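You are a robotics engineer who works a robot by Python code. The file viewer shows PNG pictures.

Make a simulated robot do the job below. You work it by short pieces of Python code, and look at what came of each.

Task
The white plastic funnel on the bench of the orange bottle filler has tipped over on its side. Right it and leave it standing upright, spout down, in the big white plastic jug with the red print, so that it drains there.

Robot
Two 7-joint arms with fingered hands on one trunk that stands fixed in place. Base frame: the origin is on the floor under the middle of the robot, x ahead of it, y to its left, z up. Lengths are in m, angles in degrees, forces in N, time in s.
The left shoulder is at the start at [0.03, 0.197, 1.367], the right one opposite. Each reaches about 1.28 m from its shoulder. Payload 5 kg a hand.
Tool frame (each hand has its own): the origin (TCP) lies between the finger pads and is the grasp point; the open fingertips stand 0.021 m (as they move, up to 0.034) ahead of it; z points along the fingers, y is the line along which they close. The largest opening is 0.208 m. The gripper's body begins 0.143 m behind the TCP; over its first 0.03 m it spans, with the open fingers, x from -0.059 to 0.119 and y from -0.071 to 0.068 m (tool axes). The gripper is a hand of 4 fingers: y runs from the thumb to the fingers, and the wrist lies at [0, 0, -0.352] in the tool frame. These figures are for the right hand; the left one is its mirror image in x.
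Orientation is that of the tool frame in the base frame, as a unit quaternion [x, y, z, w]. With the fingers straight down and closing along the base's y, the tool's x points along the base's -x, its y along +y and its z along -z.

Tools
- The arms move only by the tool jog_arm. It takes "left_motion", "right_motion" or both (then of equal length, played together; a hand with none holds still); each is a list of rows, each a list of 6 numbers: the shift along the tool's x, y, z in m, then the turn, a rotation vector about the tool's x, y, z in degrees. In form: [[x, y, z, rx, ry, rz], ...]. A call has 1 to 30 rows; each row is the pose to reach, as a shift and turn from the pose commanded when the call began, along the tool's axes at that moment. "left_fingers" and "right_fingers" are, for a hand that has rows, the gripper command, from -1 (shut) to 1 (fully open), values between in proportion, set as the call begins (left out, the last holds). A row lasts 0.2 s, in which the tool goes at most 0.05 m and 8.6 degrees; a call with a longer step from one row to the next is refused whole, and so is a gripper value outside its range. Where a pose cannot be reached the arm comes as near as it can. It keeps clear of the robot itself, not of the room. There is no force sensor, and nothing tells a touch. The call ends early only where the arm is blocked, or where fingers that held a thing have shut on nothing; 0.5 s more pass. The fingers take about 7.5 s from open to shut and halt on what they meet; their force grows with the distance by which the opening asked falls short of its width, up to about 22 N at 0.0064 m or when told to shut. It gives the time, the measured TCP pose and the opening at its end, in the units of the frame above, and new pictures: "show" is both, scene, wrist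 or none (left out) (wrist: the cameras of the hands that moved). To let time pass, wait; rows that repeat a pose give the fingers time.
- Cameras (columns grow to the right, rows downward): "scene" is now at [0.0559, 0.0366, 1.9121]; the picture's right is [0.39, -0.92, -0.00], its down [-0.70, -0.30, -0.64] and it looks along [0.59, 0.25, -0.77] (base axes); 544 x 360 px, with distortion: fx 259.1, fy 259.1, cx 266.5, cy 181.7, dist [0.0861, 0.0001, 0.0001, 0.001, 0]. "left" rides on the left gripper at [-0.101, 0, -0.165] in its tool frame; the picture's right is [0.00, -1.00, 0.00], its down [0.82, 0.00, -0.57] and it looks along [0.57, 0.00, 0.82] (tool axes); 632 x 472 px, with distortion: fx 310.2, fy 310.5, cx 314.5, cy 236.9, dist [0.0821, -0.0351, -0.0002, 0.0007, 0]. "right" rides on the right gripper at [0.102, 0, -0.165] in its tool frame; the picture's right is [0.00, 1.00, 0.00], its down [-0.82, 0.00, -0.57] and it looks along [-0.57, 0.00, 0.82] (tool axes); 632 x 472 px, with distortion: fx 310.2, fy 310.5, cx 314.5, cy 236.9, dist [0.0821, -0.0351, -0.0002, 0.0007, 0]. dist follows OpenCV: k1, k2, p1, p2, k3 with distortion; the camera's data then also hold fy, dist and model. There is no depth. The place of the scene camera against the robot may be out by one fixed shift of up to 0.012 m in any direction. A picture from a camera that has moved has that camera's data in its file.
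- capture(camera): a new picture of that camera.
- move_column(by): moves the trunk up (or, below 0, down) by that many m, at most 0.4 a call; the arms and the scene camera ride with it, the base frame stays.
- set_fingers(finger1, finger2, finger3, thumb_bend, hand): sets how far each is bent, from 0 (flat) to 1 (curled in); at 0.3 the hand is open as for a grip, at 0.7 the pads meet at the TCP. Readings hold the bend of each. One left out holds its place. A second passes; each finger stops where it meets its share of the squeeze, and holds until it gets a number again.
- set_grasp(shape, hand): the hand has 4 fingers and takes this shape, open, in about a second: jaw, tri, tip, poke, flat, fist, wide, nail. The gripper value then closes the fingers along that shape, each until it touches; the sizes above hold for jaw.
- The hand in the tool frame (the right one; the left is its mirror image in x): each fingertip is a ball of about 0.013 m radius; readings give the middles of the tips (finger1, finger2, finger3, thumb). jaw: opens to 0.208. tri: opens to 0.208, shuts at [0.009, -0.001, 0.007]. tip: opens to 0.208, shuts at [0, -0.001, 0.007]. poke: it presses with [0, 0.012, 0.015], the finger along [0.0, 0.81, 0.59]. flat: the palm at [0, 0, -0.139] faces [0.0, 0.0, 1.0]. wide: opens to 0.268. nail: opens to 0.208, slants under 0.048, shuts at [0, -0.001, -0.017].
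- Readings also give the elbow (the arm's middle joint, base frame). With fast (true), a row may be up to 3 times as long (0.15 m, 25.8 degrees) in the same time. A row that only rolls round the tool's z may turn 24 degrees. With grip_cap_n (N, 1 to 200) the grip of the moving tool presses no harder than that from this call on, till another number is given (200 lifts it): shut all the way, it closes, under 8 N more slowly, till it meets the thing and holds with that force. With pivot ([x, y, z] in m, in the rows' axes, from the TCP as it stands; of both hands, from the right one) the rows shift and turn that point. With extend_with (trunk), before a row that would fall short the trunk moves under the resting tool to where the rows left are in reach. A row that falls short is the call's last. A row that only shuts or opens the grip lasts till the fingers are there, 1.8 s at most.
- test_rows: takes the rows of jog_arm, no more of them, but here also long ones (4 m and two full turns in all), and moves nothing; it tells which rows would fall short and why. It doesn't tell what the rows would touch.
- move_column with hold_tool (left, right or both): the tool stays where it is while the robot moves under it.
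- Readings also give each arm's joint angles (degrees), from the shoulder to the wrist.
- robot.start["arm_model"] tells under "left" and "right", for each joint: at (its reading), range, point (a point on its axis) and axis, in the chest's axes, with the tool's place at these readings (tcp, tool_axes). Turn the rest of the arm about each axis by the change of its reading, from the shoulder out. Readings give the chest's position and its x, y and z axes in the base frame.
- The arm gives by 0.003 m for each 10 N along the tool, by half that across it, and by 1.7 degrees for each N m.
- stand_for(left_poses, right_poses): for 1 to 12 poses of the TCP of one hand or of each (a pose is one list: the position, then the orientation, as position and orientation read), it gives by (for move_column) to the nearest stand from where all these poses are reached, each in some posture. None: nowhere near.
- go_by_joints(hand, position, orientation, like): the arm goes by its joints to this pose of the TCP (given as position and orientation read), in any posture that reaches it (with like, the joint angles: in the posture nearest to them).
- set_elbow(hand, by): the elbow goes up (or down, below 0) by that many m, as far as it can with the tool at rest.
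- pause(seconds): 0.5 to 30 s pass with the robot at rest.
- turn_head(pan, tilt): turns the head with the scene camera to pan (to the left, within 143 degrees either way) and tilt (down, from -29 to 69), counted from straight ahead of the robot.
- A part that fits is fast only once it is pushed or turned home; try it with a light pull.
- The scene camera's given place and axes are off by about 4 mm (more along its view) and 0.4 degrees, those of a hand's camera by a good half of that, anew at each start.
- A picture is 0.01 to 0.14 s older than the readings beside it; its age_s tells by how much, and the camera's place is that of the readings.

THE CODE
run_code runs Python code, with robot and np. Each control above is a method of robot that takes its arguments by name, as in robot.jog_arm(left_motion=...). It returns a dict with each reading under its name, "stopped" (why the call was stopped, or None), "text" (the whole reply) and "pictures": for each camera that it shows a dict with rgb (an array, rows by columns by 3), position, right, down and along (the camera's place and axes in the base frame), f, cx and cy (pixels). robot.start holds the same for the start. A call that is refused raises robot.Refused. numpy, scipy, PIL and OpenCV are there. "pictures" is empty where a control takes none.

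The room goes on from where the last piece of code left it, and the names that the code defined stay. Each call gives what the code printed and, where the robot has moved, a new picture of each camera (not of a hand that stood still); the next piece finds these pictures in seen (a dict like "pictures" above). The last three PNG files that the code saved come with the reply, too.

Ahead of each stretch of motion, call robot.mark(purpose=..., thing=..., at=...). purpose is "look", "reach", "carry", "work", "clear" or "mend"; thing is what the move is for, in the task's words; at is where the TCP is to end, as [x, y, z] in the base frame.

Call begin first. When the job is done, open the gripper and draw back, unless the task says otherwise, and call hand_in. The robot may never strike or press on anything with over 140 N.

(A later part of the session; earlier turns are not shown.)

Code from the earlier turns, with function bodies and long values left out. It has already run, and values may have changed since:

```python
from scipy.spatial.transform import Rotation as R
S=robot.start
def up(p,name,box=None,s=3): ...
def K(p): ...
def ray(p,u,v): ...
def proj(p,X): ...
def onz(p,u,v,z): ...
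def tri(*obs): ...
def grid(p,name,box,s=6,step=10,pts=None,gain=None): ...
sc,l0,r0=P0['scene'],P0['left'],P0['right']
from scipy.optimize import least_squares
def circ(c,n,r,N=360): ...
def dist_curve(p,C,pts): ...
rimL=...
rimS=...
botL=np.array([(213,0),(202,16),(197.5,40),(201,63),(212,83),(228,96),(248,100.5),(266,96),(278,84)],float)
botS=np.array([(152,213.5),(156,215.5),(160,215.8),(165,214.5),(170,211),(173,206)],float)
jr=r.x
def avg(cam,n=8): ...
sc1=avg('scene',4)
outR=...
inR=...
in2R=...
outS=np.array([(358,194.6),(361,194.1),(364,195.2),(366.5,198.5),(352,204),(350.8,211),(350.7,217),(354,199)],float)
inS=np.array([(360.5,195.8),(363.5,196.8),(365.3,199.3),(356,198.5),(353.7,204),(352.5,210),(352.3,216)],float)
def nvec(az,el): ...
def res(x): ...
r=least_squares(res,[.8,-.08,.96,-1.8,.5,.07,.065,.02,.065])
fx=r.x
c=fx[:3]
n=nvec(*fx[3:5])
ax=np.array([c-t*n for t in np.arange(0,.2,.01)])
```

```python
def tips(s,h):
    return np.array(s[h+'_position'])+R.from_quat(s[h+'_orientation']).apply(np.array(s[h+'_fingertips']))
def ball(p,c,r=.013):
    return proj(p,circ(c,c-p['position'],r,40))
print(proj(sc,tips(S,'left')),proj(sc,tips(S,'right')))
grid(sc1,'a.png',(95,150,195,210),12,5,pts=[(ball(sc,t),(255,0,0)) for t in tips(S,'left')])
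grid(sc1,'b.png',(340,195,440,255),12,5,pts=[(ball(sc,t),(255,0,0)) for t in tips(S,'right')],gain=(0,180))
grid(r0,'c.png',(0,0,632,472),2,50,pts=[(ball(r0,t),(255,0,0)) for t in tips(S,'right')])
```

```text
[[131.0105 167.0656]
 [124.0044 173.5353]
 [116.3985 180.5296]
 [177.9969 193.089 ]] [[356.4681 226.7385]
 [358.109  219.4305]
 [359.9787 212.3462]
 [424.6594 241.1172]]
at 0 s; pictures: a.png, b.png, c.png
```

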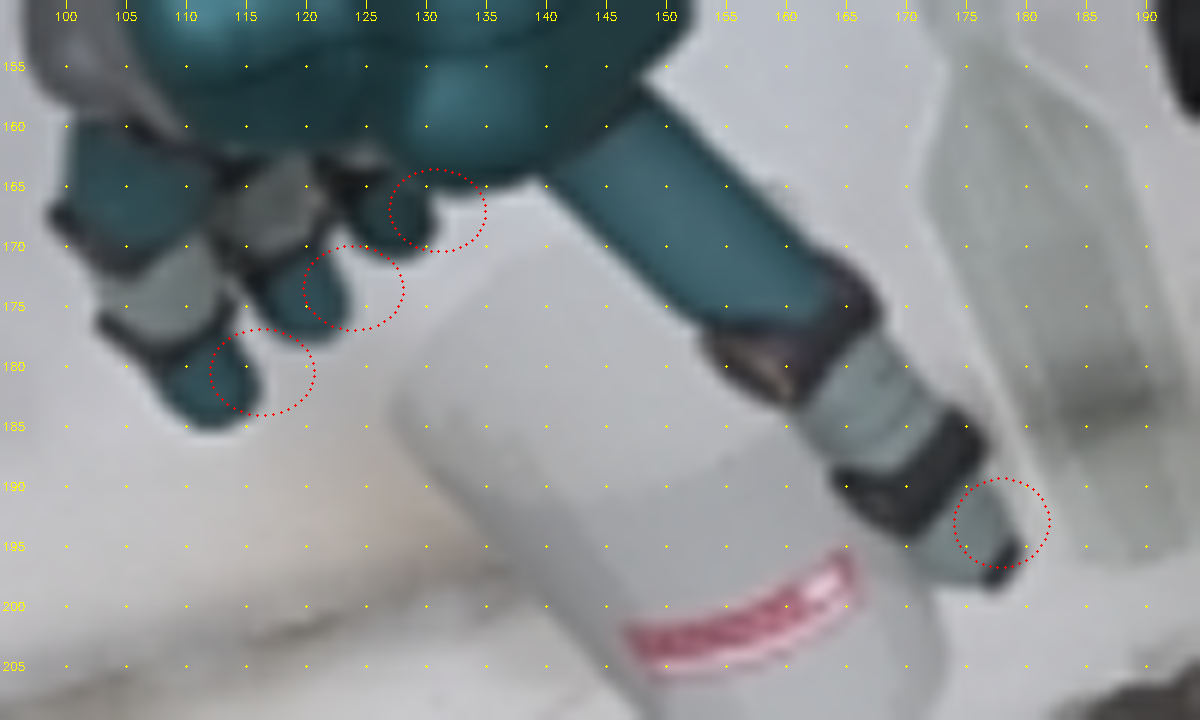

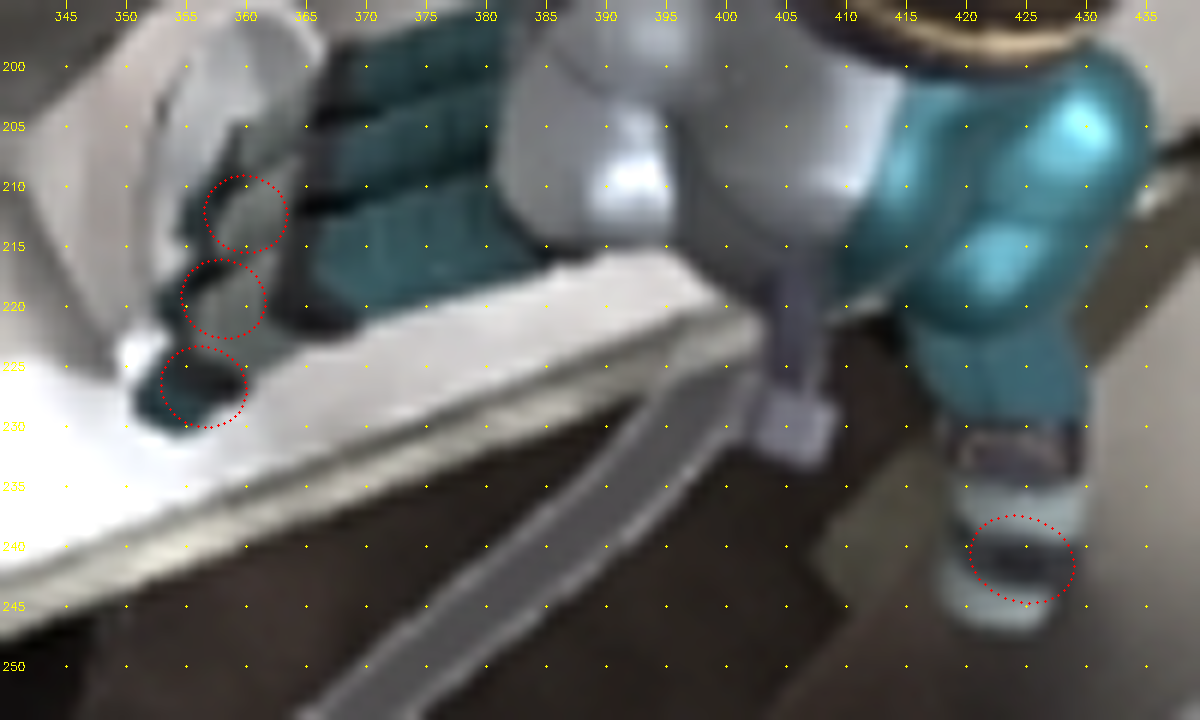

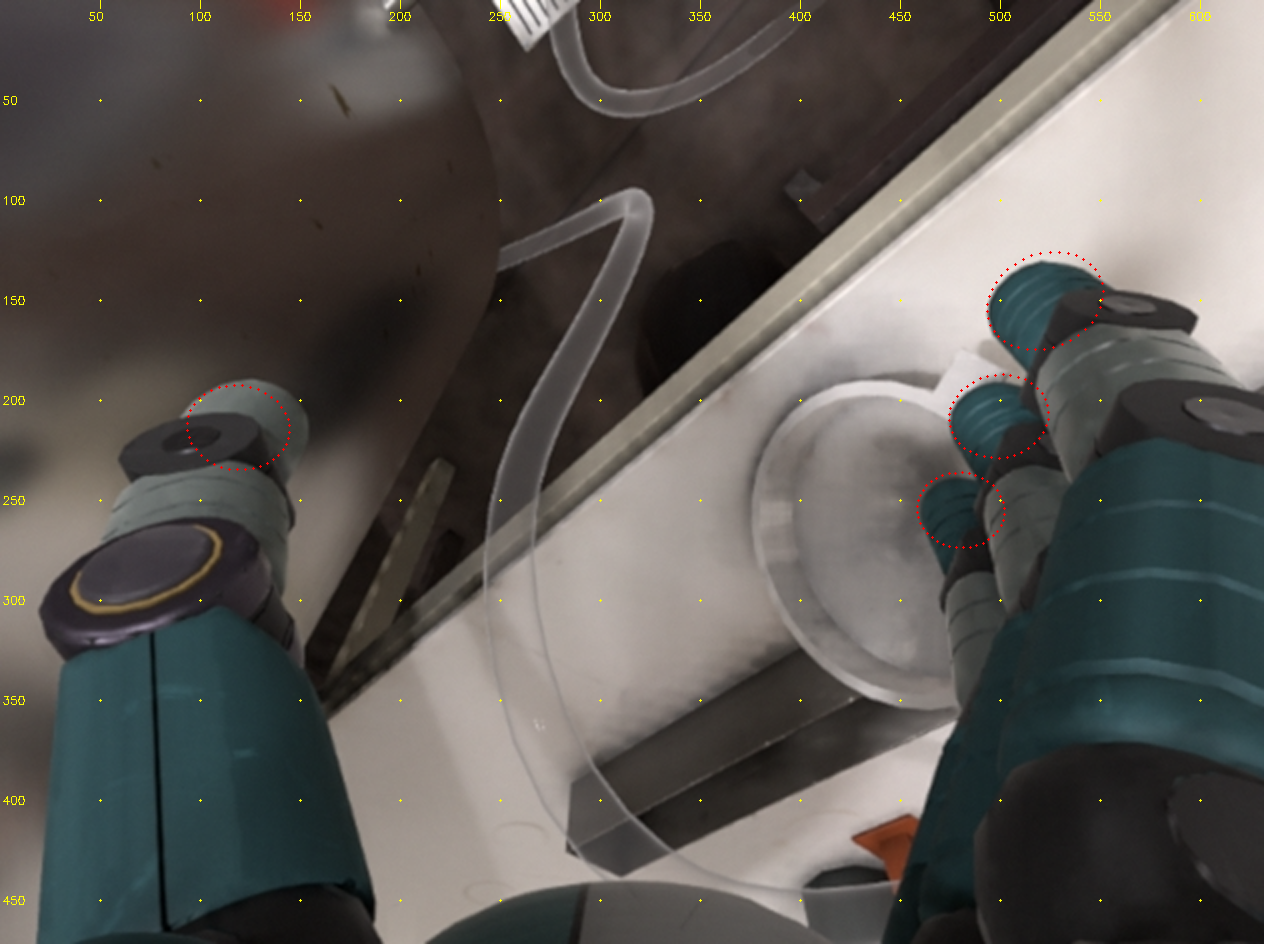

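```python
def corr(p,x):
    q=dict(p);M=np.array([p['right'],p['down'],p['along']]).T
    M2=M@R.from_rotvec(x[3:6]).as_matrix()
    q['position']=np.array(p['position'])+x[:3];q['right'],q['down'],q['along']=M2.T
    return q
TL=tips(S,'left');TR=tips(S,'right')
kn=np.r_[TL[:3],TR[:3]];px=np.array([(127.2,167.8),(119.7,174.7),(112.0,181.8),(354.3,227.7),(355.9,220.5),(357.7,213.5)])
sh=[((138.8,252),'l',(315,231.5)),((140,265),'l',(340.3,252)),((403.6,172.8),'r',(283,425.5)),((396,165.3),'r',(310,438)),((353.2,155.8),'r',(425,418.5)),((344.3,158.6),'r',(455,406.5)),((178.5,214.3),'l',(332,72))]
def res(x):
    s=corr(sc,x[:6]);l=corr(l0,x[6:12]);r=corr(r0,x[12:18]);X=x[18:].reshape(-1,3)
    o=[(proj(s,kn)-px).ravel()/.5]
    for (a,k,b),Y in zip(sh,X):
        o+=[(proj(s,Y)[0]-a)/.5,(proj(l if k=='l' else r,Y)[0]-b)/.7]
    o+=[x[:3]/.008,x[3:6]/.005,x[6:9]/.002,x[9:12]/.003,x[12:15]/.002,x[15:18]/.003,(X[:4,2]-X[:4,2].mean())/.0005]
    return np.concatenate(o)
x0=np.r_[np.zeros(18),np.concatenate([tri((sc,*a),(l0 if k=='l' else r0,*b))[0] for a,k,b in sh])]
r=least_squares(res,x0);cal=r.x[:18];print(cal.reshape(-1,3),r.x[18:].reshape(-1,3),r.fun)
scC=corr(sc1,cal[:6]);lC=corr(l0,cal[6:12]);rC=corr(r0,cal[12:18])
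for z in (.88,.89,.9,.91): print(z,onz(lC,314.5,210,z),onz(scC,145,270.5,z),onz(rC,285,391.5,z))
def res(x):
    c=x[:3];n=nvec(x[3],x[4]);R0,R1,h,R2=x[5:9]
    return np.r_[dist_curve(rC,circ(c,n,R0),outR),dist_curve(rC,circ(c,n,R1),inR),dist_curve(rC,circ(c-h*n,n,R2),in2R)*.5,dist_curve(scC,circ(c,n,R0),outS),dist_curve(scC,circ(c,n,R1),inS),(R2-R1)*300]
r=least_squares(res,fx)
print(r.x,np.degrees(r.x[3:5]),r.fun)
fx=r.x;c=fx[:3];n=nvec(*fx[3:5]);print(n,circ(c,n,fx[5])[:,2].min())
ax=np.array([c-t*n for t in np.arange(0,.2,.01)])
grid(scC,'a.png',(322,185,378,235),18,5,gain=(40,210),pts=[(proj(scC,circ(c,n,fx[5])),(255,0,0)),(proj(scC,circ(c-fx[7]*n,n,fx[8]+.002)),(0,255,0)),(proj(scC,ax),(0,255,255))])
print('tab',tri((scC,350.5,224),(rC,486,187)))
r=least_squares(lambda x:np.r_[dist_curve(lC,circ(x[:3],[0,0,1],x[3]),rimL)*.3,dist_curve(scC,circ(x[:3],[0,0,1],x[3]),rimS)],[.47,.78,1.1,.07])
print(r.x,r.fun);jr=r.x
for u,v in rimL:
    X=onz(lC,u,v,jr[2]);print(X,np.linalg.norm(X[:2]-jr[:2]))
for z in (.89,.9,.91):
    r=least_squares(lambda x:np.r_[dist_curve(lC,circ([x[0],x[1],z+.003],[0,0,1],x[2]-.002),botL),dist_curve(scC,circ([x[0],x[1],z],[0,0,1],x[2]),botS)],[.47,.78,.06])
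    print(z,r.x,r.fun)
```

```text
[[ 0.009  -0.0036 -0.0015]
 [-0.0005  0.0032  0.0009]
 [ 0.0021 -0.0022 -0.0008]
 [ 0.0024  0.0022  0.0003]
 [ 0.0001  0.      0.0002]
 [-0.0002  0.     -0.0001]] [[ 0.287   0.6614  0.9524]
 [ 0.2478  0.6207  0.9524]
 [ 1.1181 -0.2444  0.9524]
 [ 1.1571 -0.2052  0.9524]
 [ 1.2055 -0.003   0.8997]
 [ 1.1612  0.0378  0.9014]
 [ 0.4981  0.6427  0.9236]] [-0.0156  0.5003  0.6865 -0.1893  0.5567 -0.208  -0.0713  0.1482  0.0585
 -0.1837  0.2423 -0.4593 -0.5313 -0.2622  0.2963 -0.0983 -0.192   0.2058
  0.0509 -0.2467  0.2301  0.1935  0.1327  0.0797 -0.361  -0.0629 -0.178
  0.0031  0.3778 -0.2486  0.1441 -0.1579 -0.2322  0.1898 -0.0792  0.1083
 -0.708   0.2384  0.1979 -0.194   1.12   -0.456  -0.1906 -0.1035  0.6373
  0.1774  1.0635 -1.1084 -0.4085  0.8154  0.7392  0.1014  0.0463  0.0242
  0.0933 -0.0648  0.015  -0.0288 -0.0562  0.0687 -0.0297  0.0172]
0.88 [0.2832 0.6624 0.88  ] [0.2517 0.6319 0.88  ] [ 1.1576 -0.2498  0.88  ]
0.89 [0.2889 0.6624 0.89  ] [0.2499 0.6261 0.89  ] [ 1.1397 -0.2479  0.89  ]
0.9 [0.2947 0.6625 0.9   ] [0.2481 0.6202 0.9   ] [ 1.1217 -0.2461  0.9   ]
0.91 [0.3004 0.6625 0.91  ] [0.2463 0.6144 0.91  ] [ 1.1037 -0.2443  0.91  ]
[ 0.8063 -0.0901  0.9656 -1.83    0.5044  0.0726  0.0665  0.0233  0.0654] [-104.8511   28.9024] [-0.9268 -0.2859 -0.1847 -0.4823 -0.5066 -0.3265 -0.4677 -0.4446 -0.3767
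  0.1651  0.9998  0.4831  0.125  -0.2149  0.429   0.9631  1.0375  0.0984
  0.1592  0.4925  0.6761  0.6124  0.51    0.7737  0.1258 -0.0548  0.0333
  0.2759  0.24   -1.3573 -1.5809 -1.7788 -0.4035 -0.1682  0.1398  0.2303
 -0.2248 -0.2081 -0.1528  0.0606  0.24    0.5501 -0.1033  0.7937  0.7187
  0.0891 -0.5716 -0.3864 -0.4541 -0.6034  0.9974  1.0191  0.6439  0.0117
  0.3079  0.4709  0.4422 -0.3451]
[-0.2244 -0.8462  0.4833] 0.9020806163136929
tab (array([ 0.7235, -0.0682,  0.9641]), [0.001082740968696962, 0.0010827409686969595])
[0.5127 0.7522 1.0994 0.0665] [ 0.1272  0.1875  0.5687  0.5898  0.7054  0.0002 -1.6245 -2.2671 -1.5573
 -0.1293  1.0222  0.9178  0.945   0.4877  0.2379 -0.0165 -0.2331 -0.4401
 -0.5659 -0.5717 -0.8868  0.5347  0.479   0.9934 -0.0908  0.5664  0.4693
  0.3572  0.0043 -0.3156]
[0.5572 0.8012 1.0994] 0.06629161952389005
[0.5496 0.8071 1.0994] 0.06617275762823577
[0.539  0.812  1.0994] 0.06539607002449087
[0.5248 0.8162 1.0994] 0.0652019362023276
[0.5114 0.8169 1.0994] 0.06477374066906158
[0.493  0.8157 1.0994] 0.06651997941197481
[0.4741 0.8123 1.0994] 0.07143144575948782
[0.4609 0.8045 1.0994] 0.07366413375815098
[0.4528 0.7912 1.0994] 0.07148272526734754
[0.4501 0.7758 1.0994] 0.06691522875386675
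[0.4492 0.7515 1.0994] 0.06348504437883604
[0.4512 0.7346 1.0994] 0.06393233188480234
[0.4591 0.717  1.0994] 0.06400428516803511
[0.4708 0.7021 1.0994] 0.0652506585001667
[0.487  0.6915 1.0994] 0.06589892020586977
[0.5025 0.6864 1.0994] 0.06653107878507662
[0.5216 0.6857 1.0994] 0.0670386626339655
[0.5377 0.6895 1.0994] 0.06747103666248008
[0.5483 0.6946 1.0994] 0.06768794669652292
[0.5591 0.703  1.0994] 0.06761488944128219
0.89 [0.5142 0.7546 0.0562] [-1.4207  0.6212  1.3554  0.2407 -0.7719 -0.9872 -0.3873 -0.8453 -0.5838
  2.2296  2.4488  2.2687  2.0987  1.9554  1.3559]
0.9 [0.5151 0.7522 0.0554] [-1.2443  0.6417  1.2938  0.1848 -0.7699 -0.88   -0.1147 -0.4031 -0.037
  1.3454  1.1565  0.9389  0.8497  0.95    0.9493]
0.91 [0.5159 0.7498 0.0545] [-1.0691  0.6472  1.2119  0.1109 -0.779  -0.7764  0.1707  0.0715  0.5503
  0.3141 -0.1579 -0.4047 -0.4209 -0.1064  0.3782]
at 0 s; pictures: a.png
```

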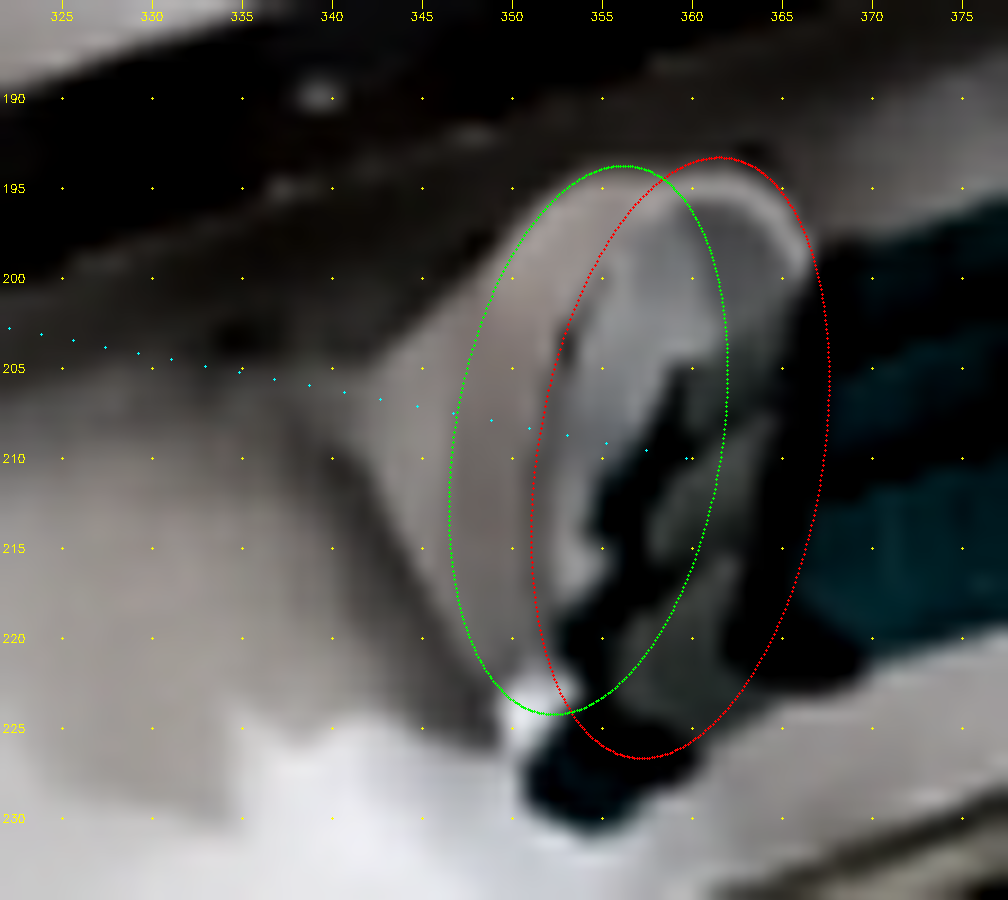

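```python
A=np.array([0.2478,0.6207,0]);B=np.array([1.1181,-0.2444,0])
eu=(B-A)/np.linalg.norm(B-A);ew=np.array([-eu[1],eu[0],0]);print(eu,ew)
def uw(X): X=np.array(X);return np.array([X@eu,X@ew,X[2]])
def onplane(p,u,v,nn,d0):
    o,d=ray(p,u,v);return o+d*(d0-o@nn)/(d@nn)
J=jr[:3].copy();print('jug',uw(J),'funnel',uw(c))
for nm,p,u,v in [('wall',lC,100,82),('wall',lC,146,0),('wall',scC,120,202),('wall',scC,430,116),('edge',scC,172,312),('edge',scC,340,240),('edge',rC,400,170),('footL',scC,243,184),('footR',scC,345,152),('clear',scC,188,190.5),('b2',scC,207.5,195),('green',scC,218,181.5)]:
    X=onz(p,u,v,.9);print(nm,X,uw(X))
for nm,b,t in [('clear',(188,190.5),(172.5,143.5)),('b2',(207.5,195),(194.5,150)),('green',(218,181.5),(210,142.5))]:
    X=onz(scC,*b,.9);print(nm,onplane(scC,*t,ew,X@ew))
uL=onz(scC,243,184,.9)@eu;uR=onz(scC,345,152,.9)@eu
for du in (0,.02,.04):
  for nm,u,v,uu in [('hL',247,146,uL-du),('hR',416,97,uR+du),('pivL',223,48,uL-du),('pivR',401,13,uR+du)]:
    X=onplane(scC,u,v,eu,uu);print(du,nm,X,uw(X))
print('cam',uw(scC['position']))
grid(scC,'a.png',(340,80,544,360),4,20,gain=(0,200))
```

```text
[ 0.7092 -0.705   0.    ] [0.705  0.7092 0.    ]
jug [-0.1667  0.8949  1.0994] funnel [0.6354 0.5046 0.9656]
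wall [0.4783 0.9362 0.9   ] [-0.3208  1.0012  0.9   ]
wall [0.5618 0.8528 0.9   ] [-0.2028  1.0009  0.9   ]
wall [0.4639 0.9428 0.9   ] [-0.3357  0.9957  0.9   ]
wall [ 1.73   -0.3581  0.9   ] [1.4794 0.9656 0.9   ]
edge [0.1674 0.4346 0.9   ] [-0.1877  0.4262  0.9   ]
edge [ 0.671  -0.0501  0.9   ] [0.5112 0.4375 0.9   ]
edge [ 0.7372 -0.1146  0.9   ] [0.6036 0.4384 0.9   ]
footL [0.7852 0.4662 0.9   ] [0.2282 0.8842 0.9   ]
footR [1.2167 0.045  0.9   ] [0.8312 0.8897 0.9   ]
clear [0.6423 0.6956 0.9   ] [-0.0349  0.9462  0.9   ]
b2 [0.6555 0.5937 0.9   ] [0.0463 0.8832 0.9   ]
green [0.7502 0.5901 0.9   ] [0.116  0.9474 0.9   ]
clear [0.6482 0.6898 1.2021]
b2 [0.6555 0.5937 1.1965]
green [0.7522 0.5881 1.1596]
0 hL [0.6997 0.3802 1.258 ] [0.2282 0.7629 1.258 ]
0 hR [ 1.0469 -0.1258  1.3755] [0.8312 0.6488 1.3755]
0 pivL [0.8325 0.5139 1.5258] [0.2282 0.9514 1.5258]
0 pivR [1.1896 0.0178 1.5708] [0.8312 0.8513 1.5708]
0.02 hL [0.6379 0.3464 1.3216] [0.2082 0.6954 1.3216]
0.02 hR [ 1.0712 -0.1298  1.3622] [0.8512 0.6631 1.3622]
0.02 pivL [0.7578 0.4671 1.5633] [0.2082 0.8655 1.5633]
0.02 pivR [1.2175 0.0174 1.5624] [0.8512 0.8706 1.5624]
0.04 hL [0.5761 0.3126 1.3851] [0.1882 0.6278 1.3851]
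0.04 hR [ 1.0955 -0.1337  1.349 ] [0.8712 0.6775 1.349 ]
0.04 pivL [0.6831 0.4202 1.6007] [0.1882 0.7796 1.6007]
0.04 pivR [1.2453 0.017  1.554 ] [0.8712 0.89   1.554 ]
cam [0.0228 0.0691 1.9106]
at 0 s; pictures: a.png
```

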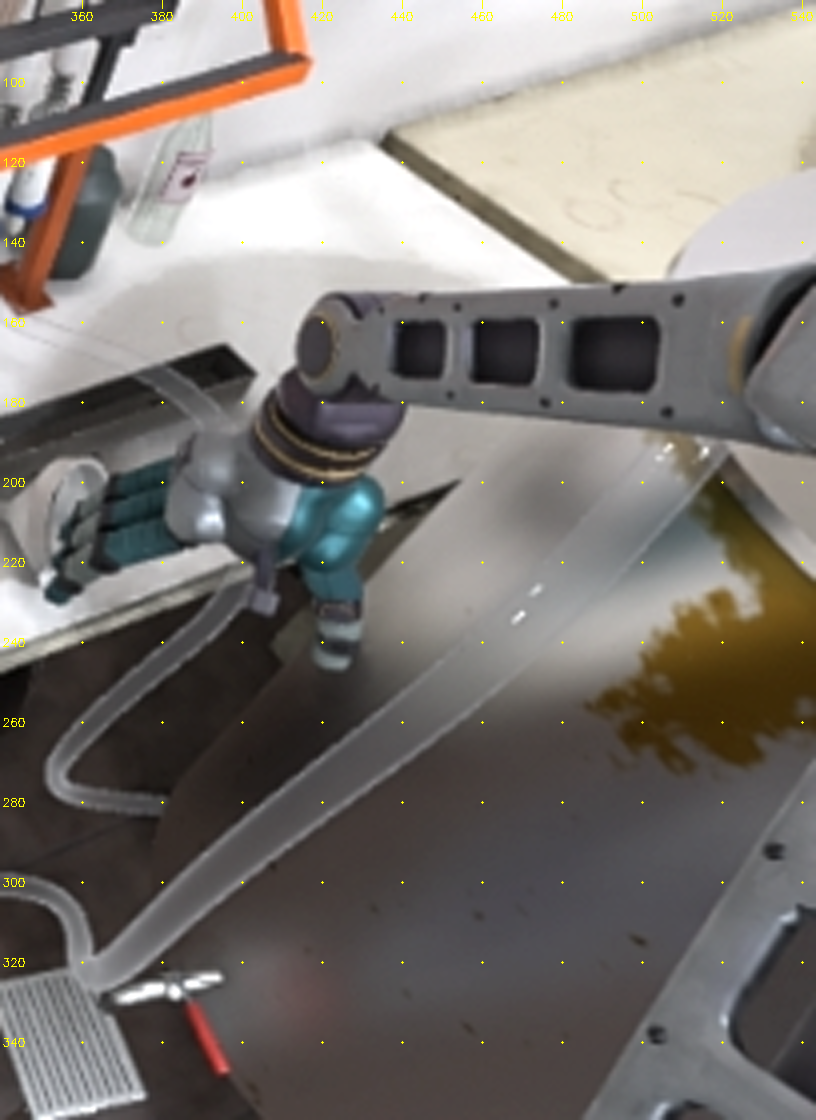

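```python
tbR=np.array([(218,0),(238,50),(248,100),(250,130)],float);tbS=np.array([(385,275),(379,288),(378,300),(383,325),(397,348),(406,359)],float)
ttS=np.array([(507,148),(515,133),(530,124),(543,121),(521,193),(543,222)],float)
def sil(p,pts,x):
    o=[]
    for u,v in pts:
        a,d=ray(p,u,v);d=d[:2]/np.linalg.norm(d[:2]);e=x[:2]-a[:2];o.append((abs(d[0]*e[1]-d[1]*e[0])-x[2])*300)
    return o
r=least_squares(lambda x:np.r_[dist_curve(rC,circ([x[0],x[1],x[3]],[0,0,1],x[2]),tbR),dist_curve(scC,circ([x[0],x[1],x[3]],[0,0,1],x[2]),tbS),dist_curve(scC,circ([x[0],x[1],x[4]],[0,0,1],x[2]),ttS)*.1,sil(scC,[(455,200),(430,225),(400,256)],x),sil(rC,[(155,322),(200,243),(235,178)],x)],[.6,-.7,.35,.2,1.3])
print(r.x,r.fun);tank=r.x
# hose over the bench
hs=np.array([(354,272),(362,260),(380,240),(398,223),(393,186),(387,179),(379,173),(365,168),(350,162)],float)
hr=np.array([(318,103),(305,135),(283,178),(262,228),(255,270),(256,320),(268,360),(290,405),(330,445),(400,462)],float)
from scipy.interpolate import interp1d
hrr=interp1d(np.arange(len(hr)),hr,axis=0)(np.linspace(0,len(hr)-1,200))
for s in hs:
    b=min((tri((scC,*s),(rC,*q)) for q in hrr),key=lambda t:t[1][0]);print(b[0],uw(b[0]),b[1][0])
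a=-n
def frame(y,z):
    z=np.array(z,float);z/=np.linalg.norm(z);y=np.array(y,float);y-=z*(y@z);y/=np.linalg.norm(y)
    return R.from_matrix(np.c_[np.cross(y,z),y,z])
s_=np.cross(a,[0,0,1.]);s_/=np.linalg.norm(s_);u_=np.cross(s_,a);print(a,s_,u_)
for h in('left','right'):
  for th in (0,10,20,30):
    for sg in (1,-1):
        z=a*np.cos(np.radians(th))-u_*np.sin(np.radians(th))
        F=frame(sg*s_,z)
        try: t=robot.stand_for(**{h+'_poses':[list(c)+list(F.as_quat())]})['text']
        except Exception as e: t=str(e)
        print(h,th,sg,t[:200].replace('\n',' '))
```

```text
[ 0.7536 -0.6703  0.326   0.4122  1.3959] [-1.3784  0.8514  1.0854 -1.7033  1.4824 -0.0168 -0.4876 -1.2224  0.5627
  1.3297 -0.086  -0.1985 -0.1249  0.0315  0.1068 -0.0906 -2.2419 -1.6456
 -0.8236  0.2949  1.3555  2.3212]
[ 0.7628 -0.1915  0.4846] [0.676  0.4019 0.4846] 0.003392113044054845
[ 1.0474 -0.2881  0.1202] [0.9459 0.5341 0.1202] 9.375127837962952e-05
[ 1.4882 -0.4624 -0.2237] [ 1.3815  0.7212 -0.2237] 0.0008821898360167393
[ 0.9037 -0.28    0.8369] [0.8384 0.4385 0.8369] 0.00022972655308550754
[ 0.8998 -0.1789  1.067 ] [0.7643 0.5075 1.067 ] 0.00010886521562701335
[ 0.9415 -0.1545  1.0552] [0.7767 0.5541 1.0552] 0.0003474329729737227
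[ 0.9704 -0.1209  1.0496] [0.7735 0.5984 1.0496] 0.0003428434449796508
[-0.2648  0.0675  2.2204] [-0.2354 -0.1389  2.2204] 0.0012803654281244338
[-0.1641  0.0392  2.1237] [-0.1441 -0.0879  2.1237] 0.00019578615475473766
[ 0.2244  0.8462 -0.4833] [ 0.9666 -0.2563  0.    ] [0.1239 0.4672 0.8754]
left 0 1 by: None
left 0 -1 by: None
left 10 1 by: None
left 10 -1 by: None
left 20 1 by: None
left 20 -1 by: None
left 30 1 by: None
left 30 -1 by: None
right 0 1 by: -0.1
right 0 -1 by: -0.1
right 10 1 by: 0.0
right 10 -1 by: 0.0
right 20 1 by: 0.0
right 20 -1 by: 0.0
right 30 1 by: 0.0
right 30 -1 by: 0.0
at 0 s; pictures: scene
```

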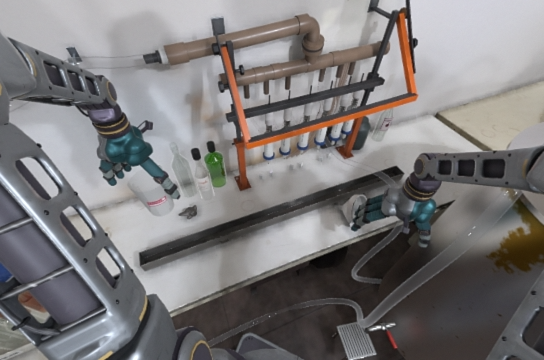

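```python
print('valve',tri((scC,393,324),(rC,196,5)), tri((scC,356.5,361),(rC,264,25)))
for u,v in [(365,320),(440,255),(510,192)]:
    o,d=ray(scC,u,v);print(o,d/np.linalg.norm(d[:2]))
def pose(s,h): return np.array(s[h+'_position']),R.from_quat(s[h+'_orientation'])
def row(p0,R0,p,Rr): return list(R0.inv().apply(np.array(p)-p0))+list(np.degrees((R0.inv()*Rr).as_rotvec()))
def plan(th,yaw):
    z=a*np.cos(np.radians(th))+s_*np.sin(np.radians(th));F=frame(u_,z)
    P=c+.067*u_+.015*a;T=P-F.apply([0,-.001,.007])
    Rr=R.from_euler('z',yaw,degrees=True)*R.align_vectors([[0,0,-1],s_],[a,s_])[0]
    cJ=np.array([J[0],J[1],1.127])
    return T,F,cJ+Rr.apply(T-c),Rr*F
pR,RR=pose(S,'right');pL,RL=pose(S,'left')
from scipy.spatial.transform import Slerp
def sl(A,B,t): return A*R.from_rotvec((A.inv()*B).as_rotvec()*t)
Lp=np.array([.10,.62,1.23])
for th,yaw in [(30,85),(35,85),(40,85),(45,85)]:
    T,F,TJ,FJ=plan(th,yaw)
    W=[(T-.12*F.apply([0,0,1]),F),(T,F),(T+[-.02,-.02,.1],F),([.55,.25,1.22],sl(F,FJ,.8)),([.42,.5,1.29],FJ),(TJ+[0,0,.17],FJ),(TJ,FJ)]
    t=robot.test_rows(right_motion=[row(pR,RR,*w) for w in W],left_motion=[row(pL,RL,Lp,RL)]*len(W))
    print(th,yaw,T,TJ,{k:v for k,v in t.items() if k!='text'},t['text'])
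```

```text
valve (array([ 0.6066, -0.4195,  0.4313]), [0.0007989214373910886, 0.0007989214373913035]) (array([ 0.6462, -0.4858, -0.7176]), [0.04280633784799096, 0.04280633784799106])
[0.0649 0.033  1.9106] [ 0.838  -0.5457 -2.4685]
[0.0649 0.033  1.9106] [ 0.8397 -0.5431 -1.2096]
[0.0649 0.033  1.9106] [ 0.8475 -0.5308 -0.7345]
30 85 [ 0.8134 -0.0498  1.0208] [0.4475 0.772  1.1181] {'stopped': None, 'every row is in reach': '', 'left fingertips at the last pose, as now bent (base frame)': [[0.135, 0.736, 1.223], [0.098, 0.736, 1.223], [0.061, 0.736, 1.223], [0.098, 0.499, 1.225]], 'right fingertips at the last pose, as now bent (base frame)': [[0.331, 0.786, 1.094], [0.342, 0.816, 1.113], [0.352, 0.846, 1.131], [0.562, 0.734, 1.116]], 'pictures': {}} every row is in reach
left fingertips at the last pose, as now bent (base frame): [[0.135, 0.736, 1.223], [0.098, 0.736, 1.223], [0.061, 0.736, 1.223], [0.098, 0.499, 1.225]]
right fingertips at the last pose, as now bent (base frame): [[0.331, 0.786, 1.094], [0.342, 0.816, 1.113], [0.352, 0.846, 1.131], [0.562, 0.734, 1.116]]
35 85 [ 0.8129 -0.0494  1.0207] [0.4473 0.7715 1.1177] {'stopped': None, 'every row is in reach': '', 'left fingertips at the last pose, as now bent (base frame)': [[0.135, 0.736, 1.223], [0.098, 0.736, 1.223], [0.061, 0.736, 1.223], [0.098, 0.499, 1.225]], 'right fingertips at the last pose, as now bent (base frame)': [[0.331, 0.788, 1.092], [0.342, 0.816, 1.113], [0.352, 0.845, 1.134], [0.562, 0.734, 1.116]], 'pictures': {}} every row is in reach
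left fingertips at the last pose, as now bent (base frame): [[0.135, 0.736, 1.223], [0.098, 0.736, 1.223], [0.061, 0.736, 1.223], [0.098, 0.499, 1.225]]
right fingertips at the last pose, as now bent (base frame): [[0.331, 0.788, 1.092], [0.342, 0.816, 1.113], [0.352, 0.845, 1.134], [0.562, 0.734, 1.116]]
40 85 [ 0.8126 -0.049   1.0205] [0.4472 0.771  1.1174] {'stopped': None, 'every row is in reach': '', 'left fingertips at the last pose, as now bent (base frame)': [[0.135, 0.736, 1.223], [0.098, 0.736, 1.223], [0.061, 0.736, 1.223], [0.098, 0.499, 1.225]], 'right fingertips at the last pose, as now bent (base frame)': [[0.332, 0.79, 1.089], [0.342, 0.816, 1.113], [0.351, 0.843, 1.137], [0.562, 0.734, 1.116]], 'pictures': {}} every row is in reach
left fingertips at the last pose, as now bent (base frame): [[0.135, 0.736, 1.223], [0.098, 0.736, 1.223], [0.061, 0.736, 1.223], [0.098, 0.499, 1.225]]
right fingertips at the last pose, as now bent (base frame): [[0.332, 0.79, 1.089], [0.342, 0.816, 1.113], [0.351, 0.843, 1.137], [0.562, 0.734, 1.116]]
45 85 [ 0.8122 -0.0485  1.0203] [0.447  0.7706 1.1169] {'stopped': None, 'every row is in reach': '', 'left fingertips at the last pose, as now bent (base frame)': [[0.135, 0.736, 1.223], [0.098, 0.736, 1.223], [0.061, 0.736, 1.223], [0.098, 0.499, 1.225]], 'right fingertips at the last pose, as now bent (base frame)': [[0.333, 0.792, 1.087], [0.342, 0.816, 1.113], [0.35, 0.841, 1.139], [0.562, 0.734, 1.116]], 'pictures': {}} every row is in reach
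left fingertips at the last pose, as now bent (base frame): [[0.135, 0.736, 1.223], [0.098, 0.736, 1.223], [0.061, 0.736, 1.223], [0.098, 0.499, 1.225]]
right fingertips at the last pose, as now bent (base frame): [[0.333, 0.792, 1.087], [0.342, 0.816, 1.113], [0.35, 0.841, 1.139], [0.562, 0.734, 1.116]]
at 0 s; pictures: scene
```

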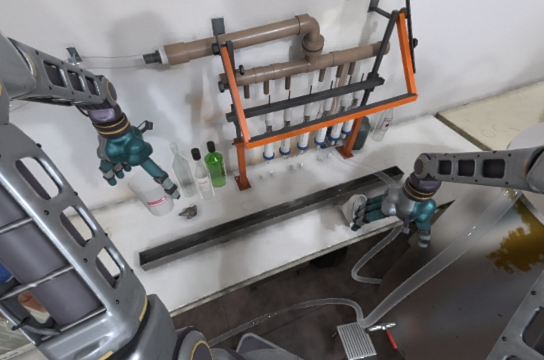

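```python
for z in (0.015,):
    for q in [(400,0),(360,33),(320,52),(295,40),(284,15),(283,0),(264,25)]: print('r',q,onz(rC,*q,z))
    for q in [(270,316),(300,305),(330,301),(350,303),(358,310),(362,322),(337,326),(357,322),(376,354)]: print('s',q,onz(scC,*q,z))
grid(scC,'a.png',(300,270,430,360),9,10,gain=(20,160))
grid(rC,'b.png',(150,0,420,140),4,20,gain=(20,160))
grid(scC,'c.png',(420,110,544,280),6,10,gain=(40,220))
```

```text
r (400, 0) [0.5908 0.054  0.015 ]
r (360, 33) [ 0.6671 -0.0556  0.015 ]
r (320, 52) [ 0.7146 -0.1783  0.015 ]
r (295, 40) [ 0.683  -0.2564  0.015 ]
r (284, 15) [ 0.6218 -0.2866  0.015 ]
r (283, 0) [ 0.5874 -0.2872  0.015 ]
r (264, 25) [ 0.6457 -0.349   0.015 ]
s (270, 316) [0.4812 0.1818 0.015 ]
s (300, 305) [0.6215 0.0214 0.015 ]
s (330, 301) [ 0.7271 -0.1566  0.015 ]
s (350, 303) [ 0.7696 -0.2812  0.015 ]
s (358, 310) [ 0.7486 -0.3364  0.015 ]
s (362, 322) [ 0.6889 -0.3705  0.015 ]
s (337, 326) [ 0.6012 -0.2304  0.015 ]
s (357, 322) [ 0.6758 -0.3417  0.015 ]
s (376, 354) [ 0.5546 -0.469   0.015 ]
at 0 s; pictures: a.png, b.png, c.png
```

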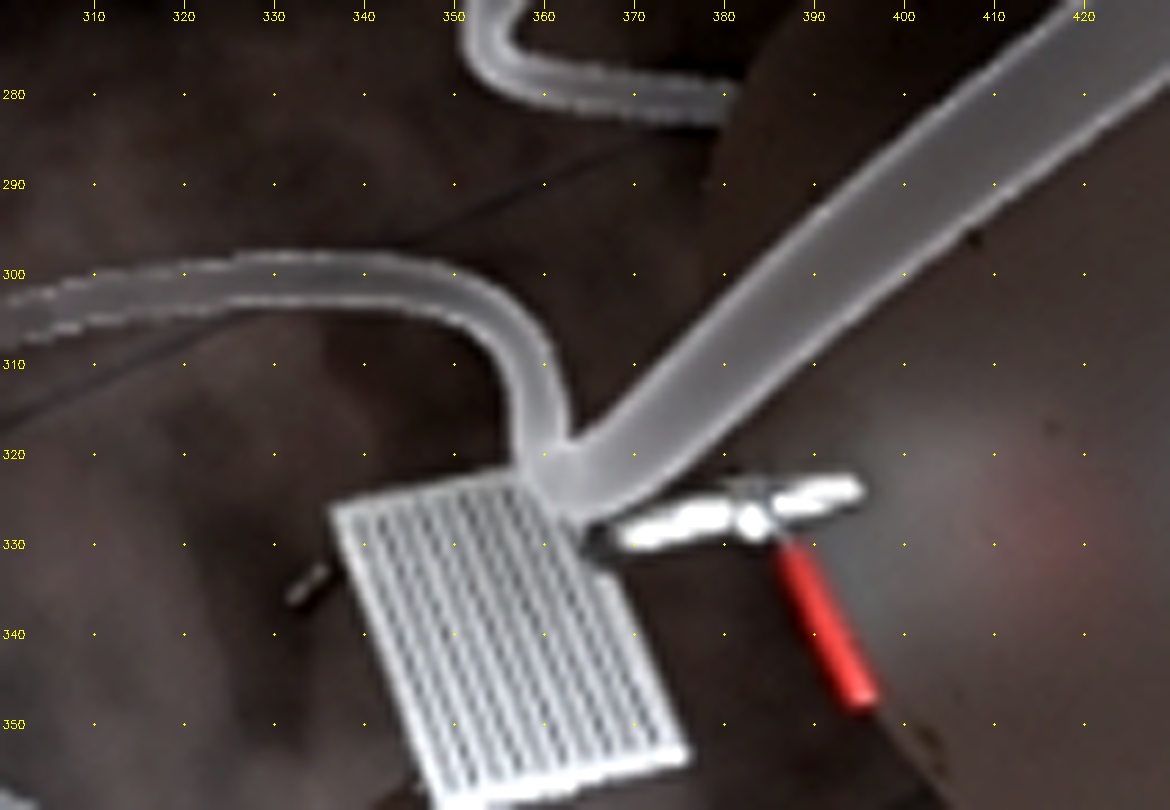

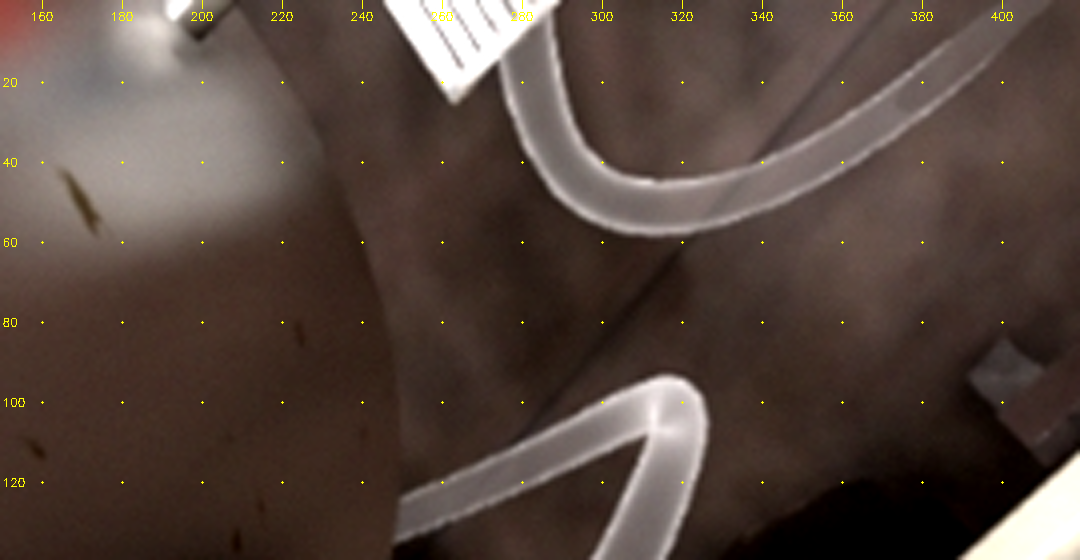

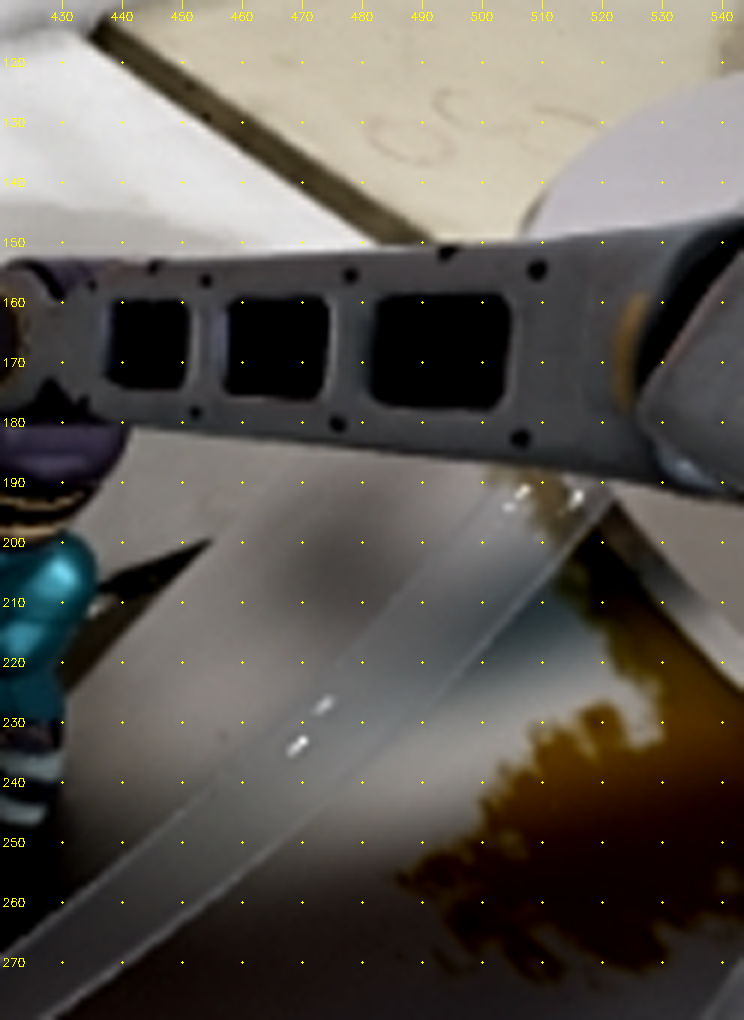

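```python
def ang(p,a_,b_):
    o,d1=ray(p,*a_);_,d2=ray(p,*b_);return o,(d1+d2)/np.linalg.norm(d1+d2),np.arccos(d1@d2)
hr=np.array([(400,4),(380,20),(360,35),(340,46),(320,51),(305,50),(292,42),(284,28),(281,15)],float)
hrr=interp1d(np.arange(len(hr)),hr,axis=0)(np.linspace(0,len(hr)-1,300))
for s,w in [((310,303),5.5),((330,300.5),5.7),((345,301),5.8),((355,306),6),((359.5,316),6.5)]:
    b=min(((tri((scC,*s),(rC,*q)),q) for q in hrr),key=lambda t:t[0][1][0]);X=b[0][0];print(X,b[0][1][0],b[1],'dia',w/259.1*((X-scC['position'])@scC['along'])/1.07)
def width_pt(p,e1,e2,D):
    E2=interp1d(np.arange(len(e2)),e2,axis=0)(np.linspace(0,len(e2)-1,300));out=[]
    for q in e1:
        o,d,an=min((ang(p,q,t) for t in E2),key=lambda t:t[2]);out.append(o+d*D/an)
    return np.array(out)
e1=np.array([(370,313.5),(390,293),(410,276),(430,260),(455,239.5),(480,215),(502,191)]);e2=np.array([(366,327.5),(380,318),(400,299.5),(428,279),(460,256),(490,228),(521,192)])
for D in (.026,.03,.034): print(D,width_pt(scC,e1,e2,D))
# hose over bench, from right camera
grid(rC,'a.png',(200,150,480,472),4,20)
```

```text
[ 0.6607 -0.0367  0.0137] 6.383487970769402e-05 [366.2876  30.2843] dia 0.035483091931672026
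[ 0.6978 -0.1464  0.1074] 0.00021557026230091642 [331.505   48.1237] dia 0.0351841553624338
[ 0.6936 -0.2186  0.2163] 3.4424911590533363e-06 [305.7525  50.0502] dia 0.03362693399995205
[ 0.6528 -0.2588  0.3185] 0.00012480988039376996 [286.7023  32.7291] dia 0.032349790384388954
[ 0.6177 -0.2801  0.3129] 0.010809335881256828 [281.  15.] dia 0.03453371208278535
0.026 [[ 0.4362 -0.219   0.876 ]
 [ 0.4288 -0.2089  1.1127]
 [ 0.4346 -0.214   1.2353]
 [ 0.4478 -0.2246  1.315 ]
 [ 0.485  -0.2491  1.3722]
 [ 0.5451 -0.2807  1.4072]
 [ 0.6415 -0.3304  1.4045]]
0.03 [[ 0.4933 -0.2578  0.7169]
 [ 0.4848 -0.2462  0.9899]
 [ 0.4915 -0.252   1.1314]
 [ 0.5067 -0.2642  1.2234]
 [ 0.5496 -0.2924  1.2894]
 [ 0.619  -0.329   1.3297]
 [ 0.7302 -0.3864  1.3267]]
0.034 [[ 0.5504 -0.2966  0.5577]
 [ 0.5408 -0.2834  0.8672]
 [ 0.5483 -0.29    1.0275]
 [ 0.5656 -0.3039  1.1318]
 [ 0.6143 -0.3358  1.2066]
 [ 0.6929 -0.3772  1.2523]
 [ 0.8189 -0.4423  1.2488]]
at 0 s; pictures: a.png
```

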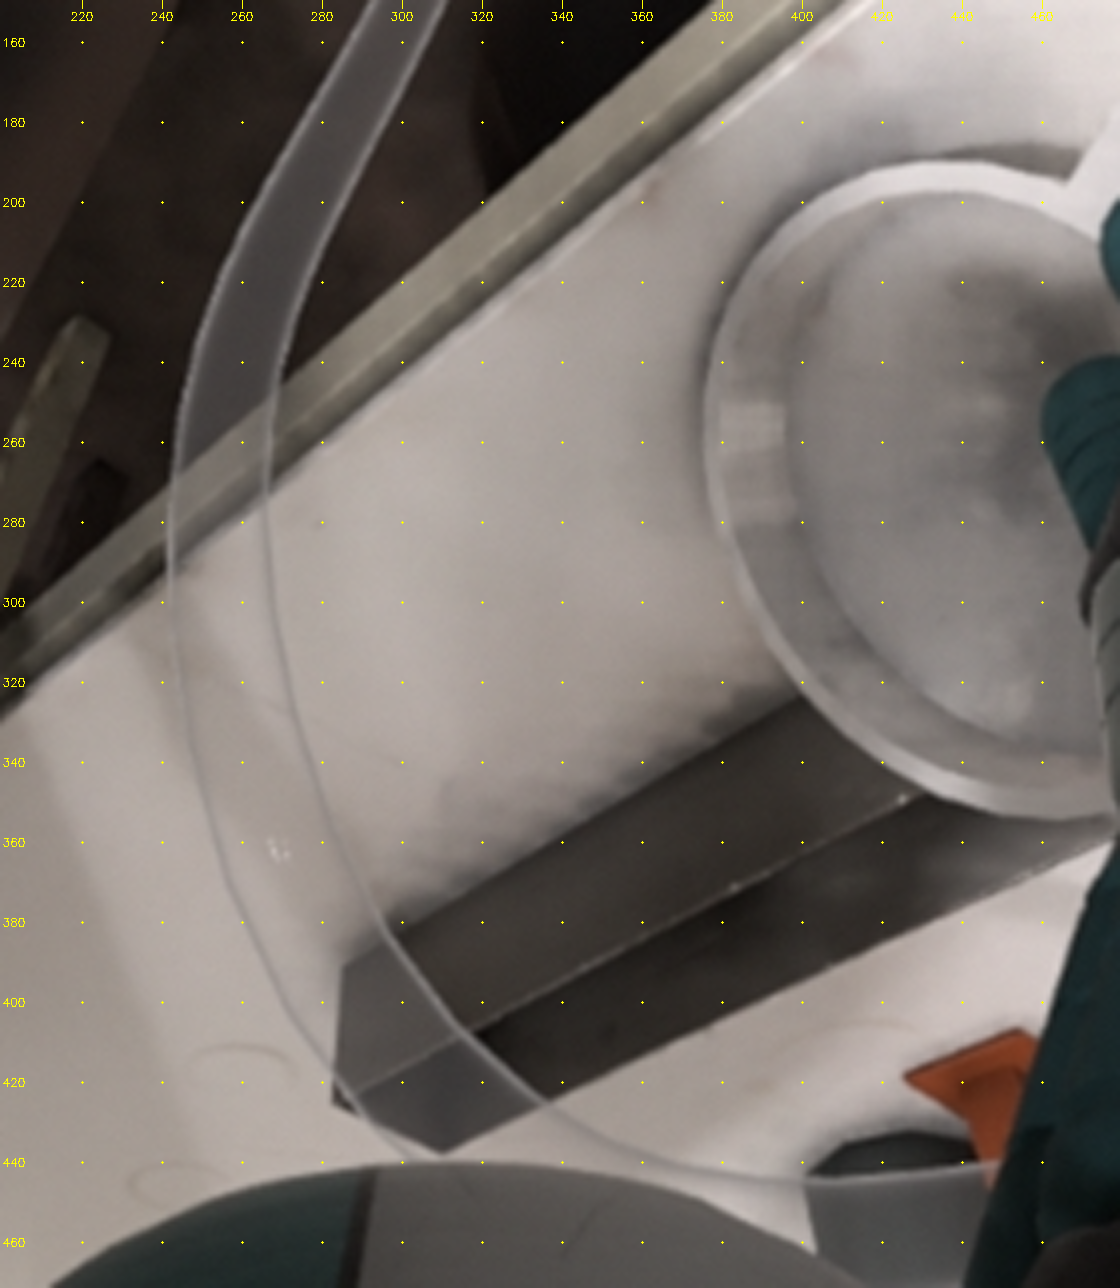

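```python
hr=np.array([(318,103),(311,128),(301,150),(274,200),(260,235),(255,260),(254,290),(257,325),(266,360),(283,395),(305,422),(335,443),(370,456),(400,460),(450,458)],float)
hrr=interp1d(np.arange(len(hr)),hr,axis=0)(np.linspace(0,len(hr)-1,300))
hs=np.array([(362,260),(380,241),(398,223),(393,186),(387,179),(379,173),(365,167.5),(350,161.5),(335,152)],float)
for s in hs:
    T=[tri((scC,*s),(rC,*q)) for q in hrr];e=np.array([t[1][0] for t in T])
    for i in range(1,len(e)-1):
        if e[i]<e[i-1] and e[i]<e[i+1]: print(s,hrr[i],T[i][0],uw(T[i][0]),round(e[i],4))
e1=np.array([(278,175),(264,200),(250,230),(243.5,260),(242.5,300),(248,340),(256,370),(272,402),(284,419)]);e2=np.array([(311,150),(285,200),(271,240),(266,265),(267,300),(274,335),(286,365),(300,388),(316,408),(338,426)])
for D in (.024,.028,.032): 
    W=width_pt(rC,e1,e2,D);print(D,np.c_[W,W@ew])
```

```text
[362. 260.] [308.3579 133.8127] [ 0.8021 -0.208   0.5672] [0.7155 0.4179 0.5672] 0.0
[362. 260.] [259.8662 235.6689] [-0.188   0.0877  2.3595] [-0.1952 -0.0703  2.3595] 0.0265
[380. 241.] [268.1472 214.6321] [ 1.2328 -0.3777  0.1464] [1.1406 0.6013 0.1464] 0.0004
[380. 241.] [254.0067 289.7993] [ 0.401  -0.1097  1.4016] [0.3618 0.2049 1.4016] 0.0238
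[398. 223.] [254.8963 263.1104] [ 0.9264 -0.2886  0.8083] [0.8605 0.4484 0.8083] 0.0001
[393. 186.] [254.2876 281.3712] [-2.0195  0.562   4.0164] [-1.8285 -1.0252  4.0164] 0.0006
[393. 186.] [335.1171 443.0435] [ 0.9038 -0.1798  1.0629] [0.7677 0.5096 1.0629] 0.0
[387. 179.] [254.4749 275.7525] [-0.7641  0.21    2.7197] [-0.69   -0.3897  2.7197] 0.0006
[387. 179.] [361.3378 452.7826] [ 0.942  -0.1549  1.0548] [0.7773 0.5543 1.0548] 0.0001
[379. 173.] [254.6154 271.5385] [-0.4363  0.1181  2.3871] [-0.3926 -0.2238  2.3871] 0.0001
[379. 173.] [393.4783 459.1304] [ 0.9715 -0.1209  1.0483] [0.7742 0.5992 1.0483] 0.0
[365.  167.5] [254.8027 265.9197] [-0.2347  0.0633  2.1923] [-0.2111 -0.1206  2.1923] 0.0
[365.  167.5] [447.6589 458.0936] [ 0.9922 -0.0612  1.0387] [0.7468 0.6561 1.0387] 0.0003
[350.  161.5] [254.8963 263.1104] [-0.148   0.039   2.1072] [-0.1325 -0.0767  2.1072] 0.0009
[335. 152.] [254.99  260.301] [-0.0887  0.0238  2.0489] [-0.0797 -0.0456  2.0489] 0.001
0.024 [[ 0.7986 -0.2353  0.7824  0.3961]
 [ 0.8039 -0.2466  0.8419  0.3918]
 [ 0.8036 -0.2524  0.908   0.3876]
 [ 0.8294 -0.2593  0.9236  0.4008]
 [ 0.8491 -0.2562  0.958   0.4169]
 [ 0.8632 -0.2465  0.9918  0.4337]
 [ 0.8594 -0.2345  1.0218  0.4396]
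 [ 0.8727 -0.2212  1.0388  0.4584]
 [ 0.8827 -0.2123  1.0457  0.4718]]
0.028 [[ 0.8285 -0.242   0.7162  0.4124]
 [ 0.8347 -0.2553  0.7857  0.4074]
 [ 0.8344 -0.262   0.8627  0.4025]
 [ 0.8644 -0.2701  0.8809  0.4179]
 [ 0.8874 -0.2664  0.921   0.4367]
 [ 0.9038 -0.2552  0.9605  0.4562]
 [ 0.8994 -0.2411  0.9954  0.4631]
 [ 0.9149 -0.2256  1.0153  0.485 ]
 [ 0.9267 -0.2152  1.0234  0.5007]]
0.032 [[ 0.8584 -0.2488  0.65    0.4287]
 [ 0.8655 -0.2639  0.7294  0.423 ]
 [ 0.8652 -0.2716  0.8175  0.4173]
 [ 0.8994 -0.2808  0.8383  0.4349]
 [ 0.9258 -0.2766  0.8841  0.4565]
 [ 0.9445 -0.2638  0.9292  0.4788]
 [ 0.9395 -0.2477  0.9691  0.4867]
 [ 0.9572 -0.2299  0.9919  0.5117]
 [ 0.9706 -0.2181  1.0011  0.5296]]
at 0 s; pictures: none, as the robot has not moved
```

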